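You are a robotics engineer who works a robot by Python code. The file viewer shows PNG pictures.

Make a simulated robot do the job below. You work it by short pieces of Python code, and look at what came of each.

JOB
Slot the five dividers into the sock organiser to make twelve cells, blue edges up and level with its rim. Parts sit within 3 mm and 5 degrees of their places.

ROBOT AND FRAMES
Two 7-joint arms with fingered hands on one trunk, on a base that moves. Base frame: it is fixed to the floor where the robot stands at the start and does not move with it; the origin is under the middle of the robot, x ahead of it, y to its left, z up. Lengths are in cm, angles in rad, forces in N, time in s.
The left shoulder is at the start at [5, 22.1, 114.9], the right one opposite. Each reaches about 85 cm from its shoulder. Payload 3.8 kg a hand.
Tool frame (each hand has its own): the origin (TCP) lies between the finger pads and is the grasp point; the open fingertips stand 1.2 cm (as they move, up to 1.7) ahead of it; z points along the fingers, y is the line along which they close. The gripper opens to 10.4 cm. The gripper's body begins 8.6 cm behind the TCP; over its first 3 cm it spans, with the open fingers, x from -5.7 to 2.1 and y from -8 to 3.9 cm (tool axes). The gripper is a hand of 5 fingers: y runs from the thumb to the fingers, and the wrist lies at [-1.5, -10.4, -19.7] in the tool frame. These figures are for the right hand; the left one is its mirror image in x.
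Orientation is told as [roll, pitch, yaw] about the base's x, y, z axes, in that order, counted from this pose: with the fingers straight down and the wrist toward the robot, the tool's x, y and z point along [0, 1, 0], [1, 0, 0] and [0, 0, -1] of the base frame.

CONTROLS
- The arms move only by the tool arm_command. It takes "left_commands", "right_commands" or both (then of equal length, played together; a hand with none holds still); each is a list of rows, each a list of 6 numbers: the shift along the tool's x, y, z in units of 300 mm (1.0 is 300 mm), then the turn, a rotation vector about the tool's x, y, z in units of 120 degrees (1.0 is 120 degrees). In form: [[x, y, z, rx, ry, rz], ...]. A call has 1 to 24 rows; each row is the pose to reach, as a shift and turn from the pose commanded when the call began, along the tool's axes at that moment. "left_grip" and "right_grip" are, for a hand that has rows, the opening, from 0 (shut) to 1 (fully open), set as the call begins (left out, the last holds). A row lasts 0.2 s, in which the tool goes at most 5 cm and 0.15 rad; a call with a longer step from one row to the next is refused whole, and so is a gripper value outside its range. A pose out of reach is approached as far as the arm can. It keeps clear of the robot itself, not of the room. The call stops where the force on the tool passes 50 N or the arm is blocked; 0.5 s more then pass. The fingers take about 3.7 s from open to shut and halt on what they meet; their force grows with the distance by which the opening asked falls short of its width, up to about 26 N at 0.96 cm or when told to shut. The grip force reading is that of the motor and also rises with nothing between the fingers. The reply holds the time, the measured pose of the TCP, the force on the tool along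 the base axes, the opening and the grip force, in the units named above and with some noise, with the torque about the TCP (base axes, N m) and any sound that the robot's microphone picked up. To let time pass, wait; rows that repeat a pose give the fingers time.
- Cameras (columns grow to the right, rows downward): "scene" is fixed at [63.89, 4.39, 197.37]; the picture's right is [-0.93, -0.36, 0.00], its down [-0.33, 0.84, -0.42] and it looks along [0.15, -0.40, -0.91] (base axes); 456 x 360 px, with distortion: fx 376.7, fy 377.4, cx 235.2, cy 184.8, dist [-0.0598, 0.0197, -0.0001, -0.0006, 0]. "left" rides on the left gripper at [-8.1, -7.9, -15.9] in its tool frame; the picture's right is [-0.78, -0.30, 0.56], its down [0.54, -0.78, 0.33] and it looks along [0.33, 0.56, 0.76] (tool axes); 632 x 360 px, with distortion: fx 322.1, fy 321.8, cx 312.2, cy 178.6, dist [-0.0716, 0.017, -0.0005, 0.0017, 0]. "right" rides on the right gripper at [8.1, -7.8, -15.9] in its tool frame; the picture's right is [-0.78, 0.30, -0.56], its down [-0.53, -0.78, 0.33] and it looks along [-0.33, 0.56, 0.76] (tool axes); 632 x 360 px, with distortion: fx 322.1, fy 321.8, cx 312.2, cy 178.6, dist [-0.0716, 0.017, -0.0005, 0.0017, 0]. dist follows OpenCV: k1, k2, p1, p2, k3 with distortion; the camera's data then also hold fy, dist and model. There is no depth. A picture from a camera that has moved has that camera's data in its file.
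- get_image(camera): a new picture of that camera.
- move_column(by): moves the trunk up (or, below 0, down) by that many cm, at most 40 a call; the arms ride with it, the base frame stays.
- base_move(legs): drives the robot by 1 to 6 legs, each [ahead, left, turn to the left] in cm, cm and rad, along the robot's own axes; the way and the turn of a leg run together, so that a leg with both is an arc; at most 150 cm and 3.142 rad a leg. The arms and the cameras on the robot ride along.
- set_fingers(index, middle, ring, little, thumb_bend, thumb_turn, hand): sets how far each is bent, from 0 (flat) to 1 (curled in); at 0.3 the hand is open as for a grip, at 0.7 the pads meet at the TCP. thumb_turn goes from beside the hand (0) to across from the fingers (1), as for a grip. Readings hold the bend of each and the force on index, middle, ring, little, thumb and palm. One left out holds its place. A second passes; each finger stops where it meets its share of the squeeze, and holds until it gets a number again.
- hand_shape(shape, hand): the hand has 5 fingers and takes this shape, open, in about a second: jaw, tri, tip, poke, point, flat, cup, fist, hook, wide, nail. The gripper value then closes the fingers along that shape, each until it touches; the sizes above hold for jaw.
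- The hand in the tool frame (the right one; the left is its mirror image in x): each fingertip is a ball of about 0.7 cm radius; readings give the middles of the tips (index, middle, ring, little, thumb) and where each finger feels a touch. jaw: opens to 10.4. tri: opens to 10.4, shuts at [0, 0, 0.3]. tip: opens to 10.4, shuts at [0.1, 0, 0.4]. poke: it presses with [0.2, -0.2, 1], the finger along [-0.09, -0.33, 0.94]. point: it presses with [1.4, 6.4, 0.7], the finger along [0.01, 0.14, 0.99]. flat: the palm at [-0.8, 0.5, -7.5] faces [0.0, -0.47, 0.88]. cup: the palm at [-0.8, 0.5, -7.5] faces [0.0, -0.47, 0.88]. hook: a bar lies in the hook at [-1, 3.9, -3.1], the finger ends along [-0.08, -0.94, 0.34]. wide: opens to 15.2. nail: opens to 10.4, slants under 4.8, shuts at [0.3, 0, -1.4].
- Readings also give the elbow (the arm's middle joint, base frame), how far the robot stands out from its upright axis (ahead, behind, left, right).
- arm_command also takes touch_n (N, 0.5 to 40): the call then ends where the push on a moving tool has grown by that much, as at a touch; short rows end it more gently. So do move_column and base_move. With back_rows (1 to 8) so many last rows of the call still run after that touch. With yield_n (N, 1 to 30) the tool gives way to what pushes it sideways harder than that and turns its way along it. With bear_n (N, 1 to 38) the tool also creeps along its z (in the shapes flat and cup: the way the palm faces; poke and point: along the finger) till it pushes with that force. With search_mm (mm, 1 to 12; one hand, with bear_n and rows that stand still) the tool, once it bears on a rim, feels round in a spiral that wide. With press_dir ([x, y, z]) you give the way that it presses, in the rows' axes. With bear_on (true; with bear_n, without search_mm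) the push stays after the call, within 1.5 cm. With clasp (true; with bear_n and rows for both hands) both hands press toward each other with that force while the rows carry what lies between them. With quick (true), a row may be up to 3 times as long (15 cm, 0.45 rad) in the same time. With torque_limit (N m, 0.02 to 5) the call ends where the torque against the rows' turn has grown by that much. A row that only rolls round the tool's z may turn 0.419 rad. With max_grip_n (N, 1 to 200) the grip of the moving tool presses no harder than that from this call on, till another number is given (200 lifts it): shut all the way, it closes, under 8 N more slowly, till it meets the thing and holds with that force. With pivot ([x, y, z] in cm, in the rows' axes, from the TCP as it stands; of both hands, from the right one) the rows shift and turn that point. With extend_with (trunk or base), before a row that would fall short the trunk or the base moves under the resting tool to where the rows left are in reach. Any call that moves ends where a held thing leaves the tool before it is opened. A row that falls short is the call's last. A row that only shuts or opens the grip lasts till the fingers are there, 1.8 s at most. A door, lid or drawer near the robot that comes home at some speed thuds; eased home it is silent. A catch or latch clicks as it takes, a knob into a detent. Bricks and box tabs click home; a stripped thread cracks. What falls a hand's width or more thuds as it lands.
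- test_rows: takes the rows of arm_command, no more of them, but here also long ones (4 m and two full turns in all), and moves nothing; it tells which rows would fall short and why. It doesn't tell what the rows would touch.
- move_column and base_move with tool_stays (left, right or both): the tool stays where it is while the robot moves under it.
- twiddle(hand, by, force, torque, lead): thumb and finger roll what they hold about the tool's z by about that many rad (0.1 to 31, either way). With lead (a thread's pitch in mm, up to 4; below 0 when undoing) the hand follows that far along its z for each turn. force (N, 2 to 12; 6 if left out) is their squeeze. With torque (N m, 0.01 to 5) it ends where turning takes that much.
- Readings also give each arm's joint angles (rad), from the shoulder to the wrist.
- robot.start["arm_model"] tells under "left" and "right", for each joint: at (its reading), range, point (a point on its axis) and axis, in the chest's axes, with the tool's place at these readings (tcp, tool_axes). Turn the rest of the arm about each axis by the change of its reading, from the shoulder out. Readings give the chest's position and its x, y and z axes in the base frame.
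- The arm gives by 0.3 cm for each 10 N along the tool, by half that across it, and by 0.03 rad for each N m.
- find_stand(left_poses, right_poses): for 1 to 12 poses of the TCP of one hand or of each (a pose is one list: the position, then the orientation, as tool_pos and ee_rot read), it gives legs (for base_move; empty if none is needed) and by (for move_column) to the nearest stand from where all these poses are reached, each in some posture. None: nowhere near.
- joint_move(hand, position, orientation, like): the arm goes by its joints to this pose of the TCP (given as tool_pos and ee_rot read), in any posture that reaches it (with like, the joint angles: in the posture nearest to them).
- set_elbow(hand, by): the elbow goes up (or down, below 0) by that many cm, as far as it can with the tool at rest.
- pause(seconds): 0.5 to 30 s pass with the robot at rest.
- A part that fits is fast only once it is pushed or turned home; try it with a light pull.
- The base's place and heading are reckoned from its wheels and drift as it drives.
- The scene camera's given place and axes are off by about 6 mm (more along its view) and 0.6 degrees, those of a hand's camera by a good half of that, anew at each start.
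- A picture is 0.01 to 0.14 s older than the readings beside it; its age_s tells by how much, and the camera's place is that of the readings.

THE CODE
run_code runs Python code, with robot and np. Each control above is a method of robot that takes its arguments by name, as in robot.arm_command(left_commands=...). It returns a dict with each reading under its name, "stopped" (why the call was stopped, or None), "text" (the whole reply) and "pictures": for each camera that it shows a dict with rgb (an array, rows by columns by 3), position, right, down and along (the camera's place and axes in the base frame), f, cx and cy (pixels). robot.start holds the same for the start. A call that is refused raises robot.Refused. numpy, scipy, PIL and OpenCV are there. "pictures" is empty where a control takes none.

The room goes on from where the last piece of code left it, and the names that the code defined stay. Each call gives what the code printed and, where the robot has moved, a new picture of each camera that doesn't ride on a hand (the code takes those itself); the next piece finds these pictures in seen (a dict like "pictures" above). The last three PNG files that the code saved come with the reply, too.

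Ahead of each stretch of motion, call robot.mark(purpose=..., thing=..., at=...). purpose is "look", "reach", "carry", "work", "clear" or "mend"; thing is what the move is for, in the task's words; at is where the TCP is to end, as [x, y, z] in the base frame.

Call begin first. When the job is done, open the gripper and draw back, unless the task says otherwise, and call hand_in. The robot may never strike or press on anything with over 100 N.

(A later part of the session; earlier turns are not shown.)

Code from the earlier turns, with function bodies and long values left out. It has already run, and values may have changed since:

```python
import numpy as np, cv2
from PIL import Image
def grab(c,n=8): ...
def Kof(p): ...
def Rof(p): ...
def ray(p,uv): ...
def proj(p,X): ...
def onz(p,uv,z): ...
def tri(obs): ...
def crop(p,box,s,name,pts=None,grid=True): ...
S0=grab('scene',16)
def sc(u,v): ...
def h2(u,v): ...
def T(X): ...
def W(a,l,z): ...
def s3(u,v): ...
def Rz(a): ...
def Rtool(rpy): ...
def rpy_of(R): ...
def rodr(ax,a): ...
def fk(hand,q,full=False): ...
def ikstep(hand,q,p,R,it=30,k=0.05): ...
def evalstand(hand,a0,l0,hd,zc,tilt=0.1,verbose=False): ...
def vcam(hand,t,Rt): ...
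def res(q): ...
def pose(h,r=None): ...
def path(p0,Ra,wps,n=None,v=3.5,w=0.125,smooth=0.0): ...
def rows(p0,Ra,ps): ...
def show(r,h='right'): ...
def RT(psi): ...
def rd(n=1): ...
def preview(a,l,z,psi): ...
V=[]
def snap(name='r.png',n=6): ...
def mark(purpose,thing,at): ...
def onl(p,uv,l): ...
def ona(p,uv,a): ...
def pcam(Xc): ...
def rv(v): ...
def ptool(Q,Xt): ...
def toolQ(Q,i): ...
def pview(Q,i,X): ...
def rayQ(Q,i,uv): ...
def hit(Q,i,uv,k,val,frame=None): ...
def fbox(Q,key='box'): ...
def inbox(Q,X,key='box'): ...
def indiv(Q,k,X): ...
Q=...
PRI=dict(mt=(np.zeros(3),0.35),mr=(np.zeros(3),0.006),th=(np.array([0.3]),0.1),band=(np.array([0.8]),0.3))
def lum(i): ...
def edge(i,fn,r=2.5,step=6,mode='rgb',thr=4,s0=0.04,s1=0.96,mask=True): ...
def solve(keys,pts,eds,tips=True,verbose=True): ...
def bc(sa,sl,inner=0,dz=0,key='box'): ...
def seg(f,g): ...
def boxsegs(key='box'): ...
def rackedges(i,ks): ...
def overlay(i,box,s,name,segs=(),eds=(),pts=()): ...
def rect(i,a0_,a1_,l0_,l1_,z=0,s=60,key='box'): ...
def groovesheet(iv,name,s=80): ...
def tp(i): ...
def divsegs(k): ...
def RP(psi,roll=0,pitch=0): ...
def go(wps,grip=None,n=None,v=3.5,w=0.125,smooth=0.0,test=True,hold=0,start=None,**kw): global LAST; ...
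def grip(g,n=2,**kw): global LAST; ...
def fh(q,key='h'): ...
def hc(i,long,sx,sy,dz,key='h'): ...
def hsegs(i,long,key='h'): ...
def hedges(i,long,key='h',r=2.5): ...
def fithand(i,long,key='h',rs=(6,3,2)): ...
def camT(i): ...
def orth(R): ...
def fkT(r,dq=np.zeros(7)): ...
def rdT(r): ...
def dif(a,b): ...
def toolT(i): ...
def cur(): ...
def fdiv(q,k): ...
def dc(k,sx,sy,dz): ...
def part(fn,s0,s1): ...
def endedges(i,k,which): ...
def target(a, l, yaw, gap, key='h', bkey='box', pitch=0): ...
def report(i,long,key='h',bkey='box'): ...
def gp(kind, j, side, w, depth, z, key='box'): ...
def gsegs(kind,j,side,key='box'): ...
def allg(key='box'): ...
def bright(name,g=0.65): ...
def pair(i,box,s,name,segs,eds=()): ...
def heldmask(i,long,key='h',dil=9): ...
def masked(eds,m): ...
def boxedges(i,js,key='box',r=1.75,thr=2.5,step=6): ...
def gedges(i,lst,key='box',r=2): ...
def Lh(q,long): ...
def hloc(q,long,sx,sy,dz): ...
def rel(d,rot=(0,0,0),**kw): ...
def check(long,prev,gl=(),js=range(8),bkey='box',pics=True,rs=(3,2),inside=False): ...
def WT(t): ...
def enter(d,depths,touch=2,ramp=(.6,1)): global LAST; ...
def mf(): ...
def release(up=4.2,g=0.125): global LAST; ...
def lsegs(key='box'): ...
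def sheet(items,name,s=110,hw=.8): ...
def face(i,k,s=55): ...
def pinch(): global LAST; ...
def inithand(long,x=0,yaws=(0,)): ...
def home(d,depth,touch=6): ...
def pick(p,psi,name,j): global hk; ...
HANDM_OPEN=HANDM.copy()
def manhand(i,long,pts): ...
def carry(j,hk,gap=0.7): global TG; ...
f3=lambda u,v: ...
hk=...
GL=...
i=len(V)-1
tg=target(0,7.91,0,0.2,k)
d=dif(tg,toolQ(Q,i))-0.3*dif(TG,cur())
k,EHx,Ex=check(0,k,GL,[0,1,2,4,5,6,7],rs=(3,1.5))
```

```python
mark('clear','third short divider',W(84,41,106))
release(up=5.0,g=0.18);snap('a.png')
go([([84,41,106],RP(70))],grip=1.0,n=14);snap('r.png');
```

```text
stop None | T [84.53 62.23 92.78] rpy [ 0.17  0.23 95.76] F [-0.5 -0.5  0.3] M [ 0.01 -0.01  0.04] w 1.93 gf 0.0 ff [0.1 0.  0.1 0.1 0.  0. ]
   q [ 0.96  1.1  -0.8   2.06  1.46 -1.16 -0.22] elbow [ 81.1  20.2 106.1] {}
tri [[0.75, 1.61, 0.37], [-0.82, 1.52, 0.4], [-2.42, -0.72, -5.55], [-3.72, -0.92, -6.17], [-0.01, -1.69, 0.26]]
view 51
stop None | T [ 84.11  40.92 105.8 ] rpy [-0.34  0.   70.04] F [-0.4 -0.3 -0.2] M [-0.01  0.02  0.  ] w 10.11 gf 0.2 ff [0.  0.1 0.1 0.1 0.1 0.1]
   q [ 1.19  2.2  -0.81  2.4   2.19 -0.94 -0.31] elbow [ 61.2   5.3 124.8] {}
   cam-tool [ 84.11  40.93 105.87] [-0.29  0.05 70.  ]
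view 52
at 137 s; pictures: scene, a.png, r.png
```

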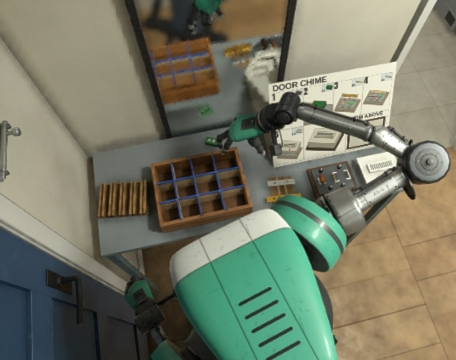

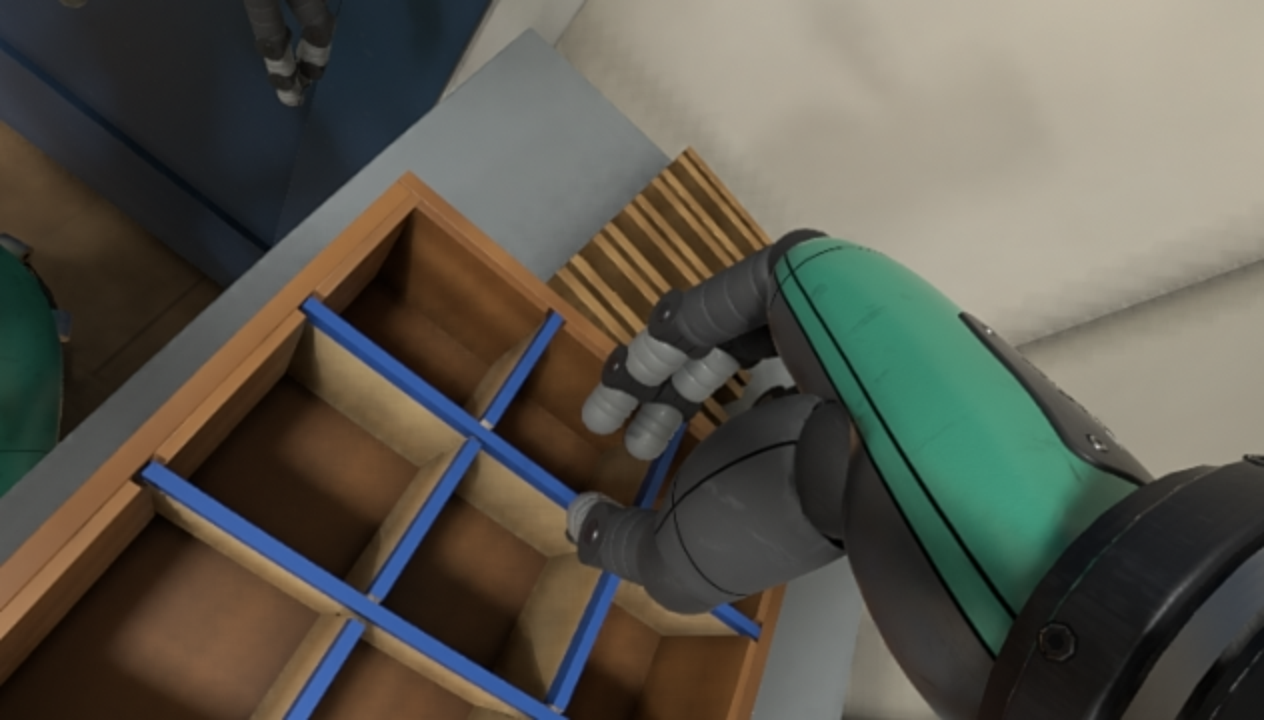

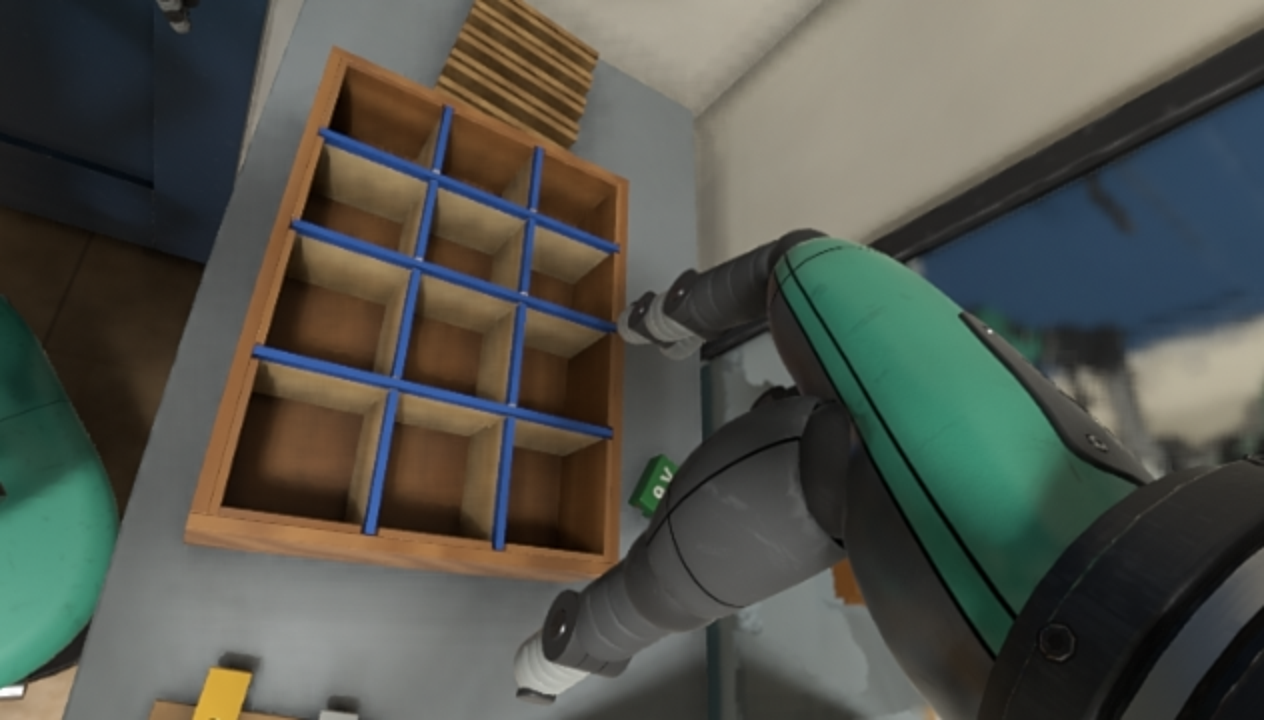

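```python
HANDM=HANDM_OPEN
for i in (35,45,51,52):
    Q['v%d'%i]=np.zeros(6)
    for r_ in (3,1.75): solve(['v%d'%i],[],boxedges(i,[0,1,2,4,5,6,7],r=r_),verbose=False)
def sfn(j): return lambda q:(inbox(q,[-10.2,q['gl'][j]+q['s%d'%j][0]+.218,q['s%d'%j][1]]),inbox(q,[10.2,q['gl'][j]+q['s%d'%j][0]+.218,q['s%d'%j][2]]))
def lfn(j): return lambda q:(inbox(q,[q['ga'][j]+q['t%d'%j][0]+.218,-13.7,q['t%d'%j][1]]),inbox(q,[q['ga'][j]+q['t%d'%j][0]+.218,13.7,q['t%d'%j][2]]))
for j,iv in enumerate([(35,52),(45,52),(51,52)]):
    Q['s%d'%j]=np.zeros(3);PRI['s%d'%j]=(np.zeros(3),np.array([.05,1,1]));solve(['s%d'%j],[],[(i,sfn(j),edge(i,sfn(j),r=2.5),.5) for i in iv])
for j in range(2):
    Q['t%d'%j]=np.zeros(3);PRI['t%d'%j]=(np.zeros(3),np.array([.05,1,1]));solve(['t%d'%j],[],[(i,lfn(j),edge(i,lfn(j),r=2.5),.5) for i in (45,51,52)])
crop(V[52],(85,15,325,300),4,'a.png')
S9=grab('scene',8)
a=crop(S0,(80,55,410,260),3,'x1.png',grid=False);b=crop(S9,(80,55,410,260),3,'x2.png',grid=False)
import os;os.remove('x1.png');os.remove('x2.png')
Image.fromarray(np.vstack([a,b])).save('b.png')
```

```text
cost 6.5 n 57
  s0 [0.0829 0.1157 0.091 ] +- [0.03  0.057 0.062]
cost 3.6 n 52
  s1 [0.0273 0.2065 0.188 ] +- [0.041 0.088 0.08 ]
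cost 7.1 n 54
  s2 [0.02   0.1039 0.0884] +- [0.026 0.056 0.052]
cost 9.1 n 111
  t0 [ 0.0419 -0.0265  0.0353] +- [0.013 0.056 0.057]
cost 1.0 n 56
  t1 [0.0331 0.0298 0.0804] +- [0.029 0.054 0.07 ]
at 137 s; pictures: a.png, b.png
```

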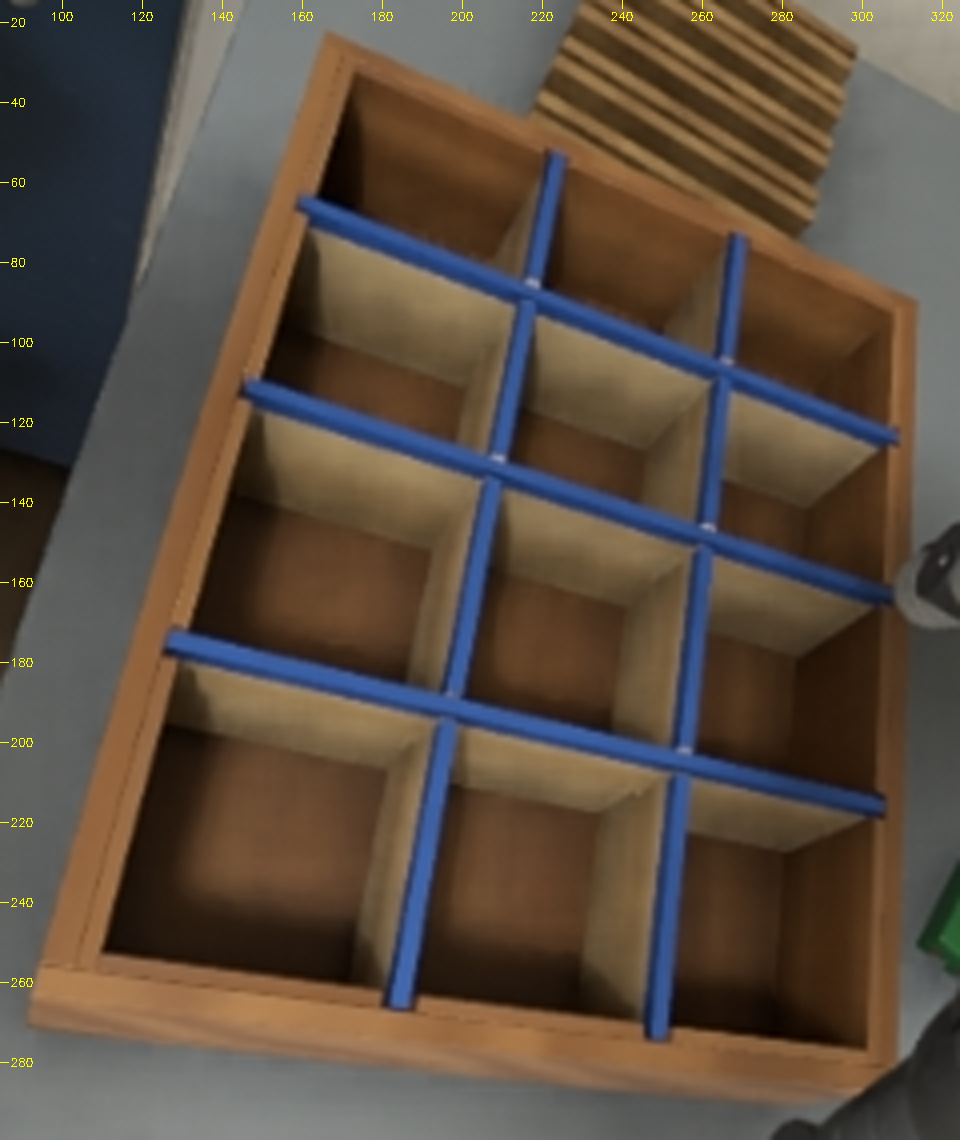

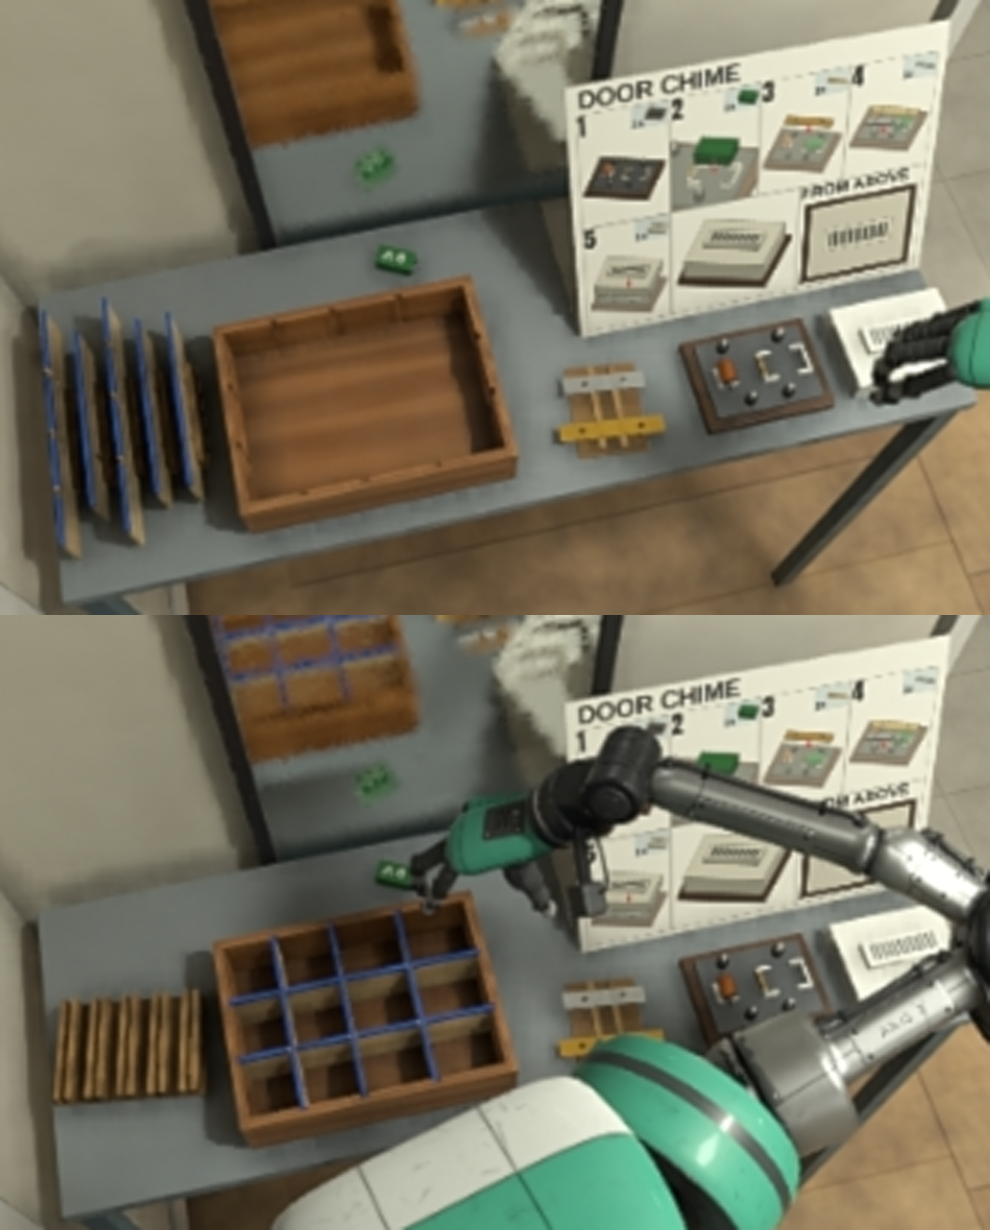

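```python
def sfn2(j): return lambda q:(inbox(q,[-9.8,q['gl'][j]+q['s%d'%j][0]-.218,q['s%d'%j][1]-q['band'][0]]),inbox(q,[9.8,q['gl'][j]+q['s%d'%j][0]-.218,q['s%d'%j][2]-q['band'][0]]))
for j,iv in enumerate([(35,45,52),(45,48,49,51,52),(51,52)]):
    E=[(i,f,edge(i,f,r=2),.5) for i in iv for f in (sfn(j),sfn2(j))]
    solve(['s%d'%j],[],E)
crop(V[50],(45,90,300,345),4,'a.png');
```

```text
cost 18.3 n 144
  s0 [0.1137 0.0601 0.0228] +- [0.004 0.017 0.021]
cost 11.9 n 274
  s1 [0.0976 0.0668 0.0394] +- [0.003 0.019 0.03 ]
cost 10.0 n 101
  s2 [0.019  0.1011 0.0734] +- [0.019 0.042 0.039]
at 137 s; pictures: a.png
```

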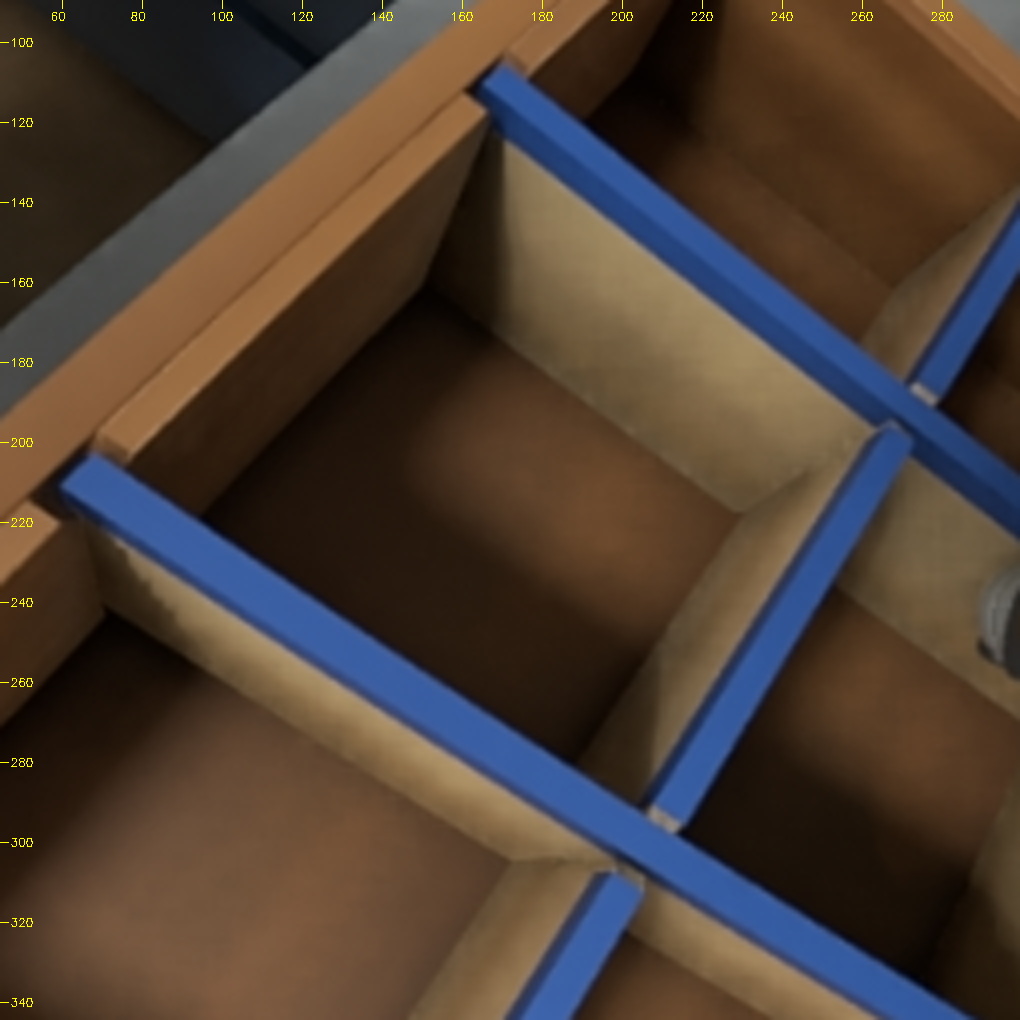

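Request:
hand_in()

```text
Handed in.
```

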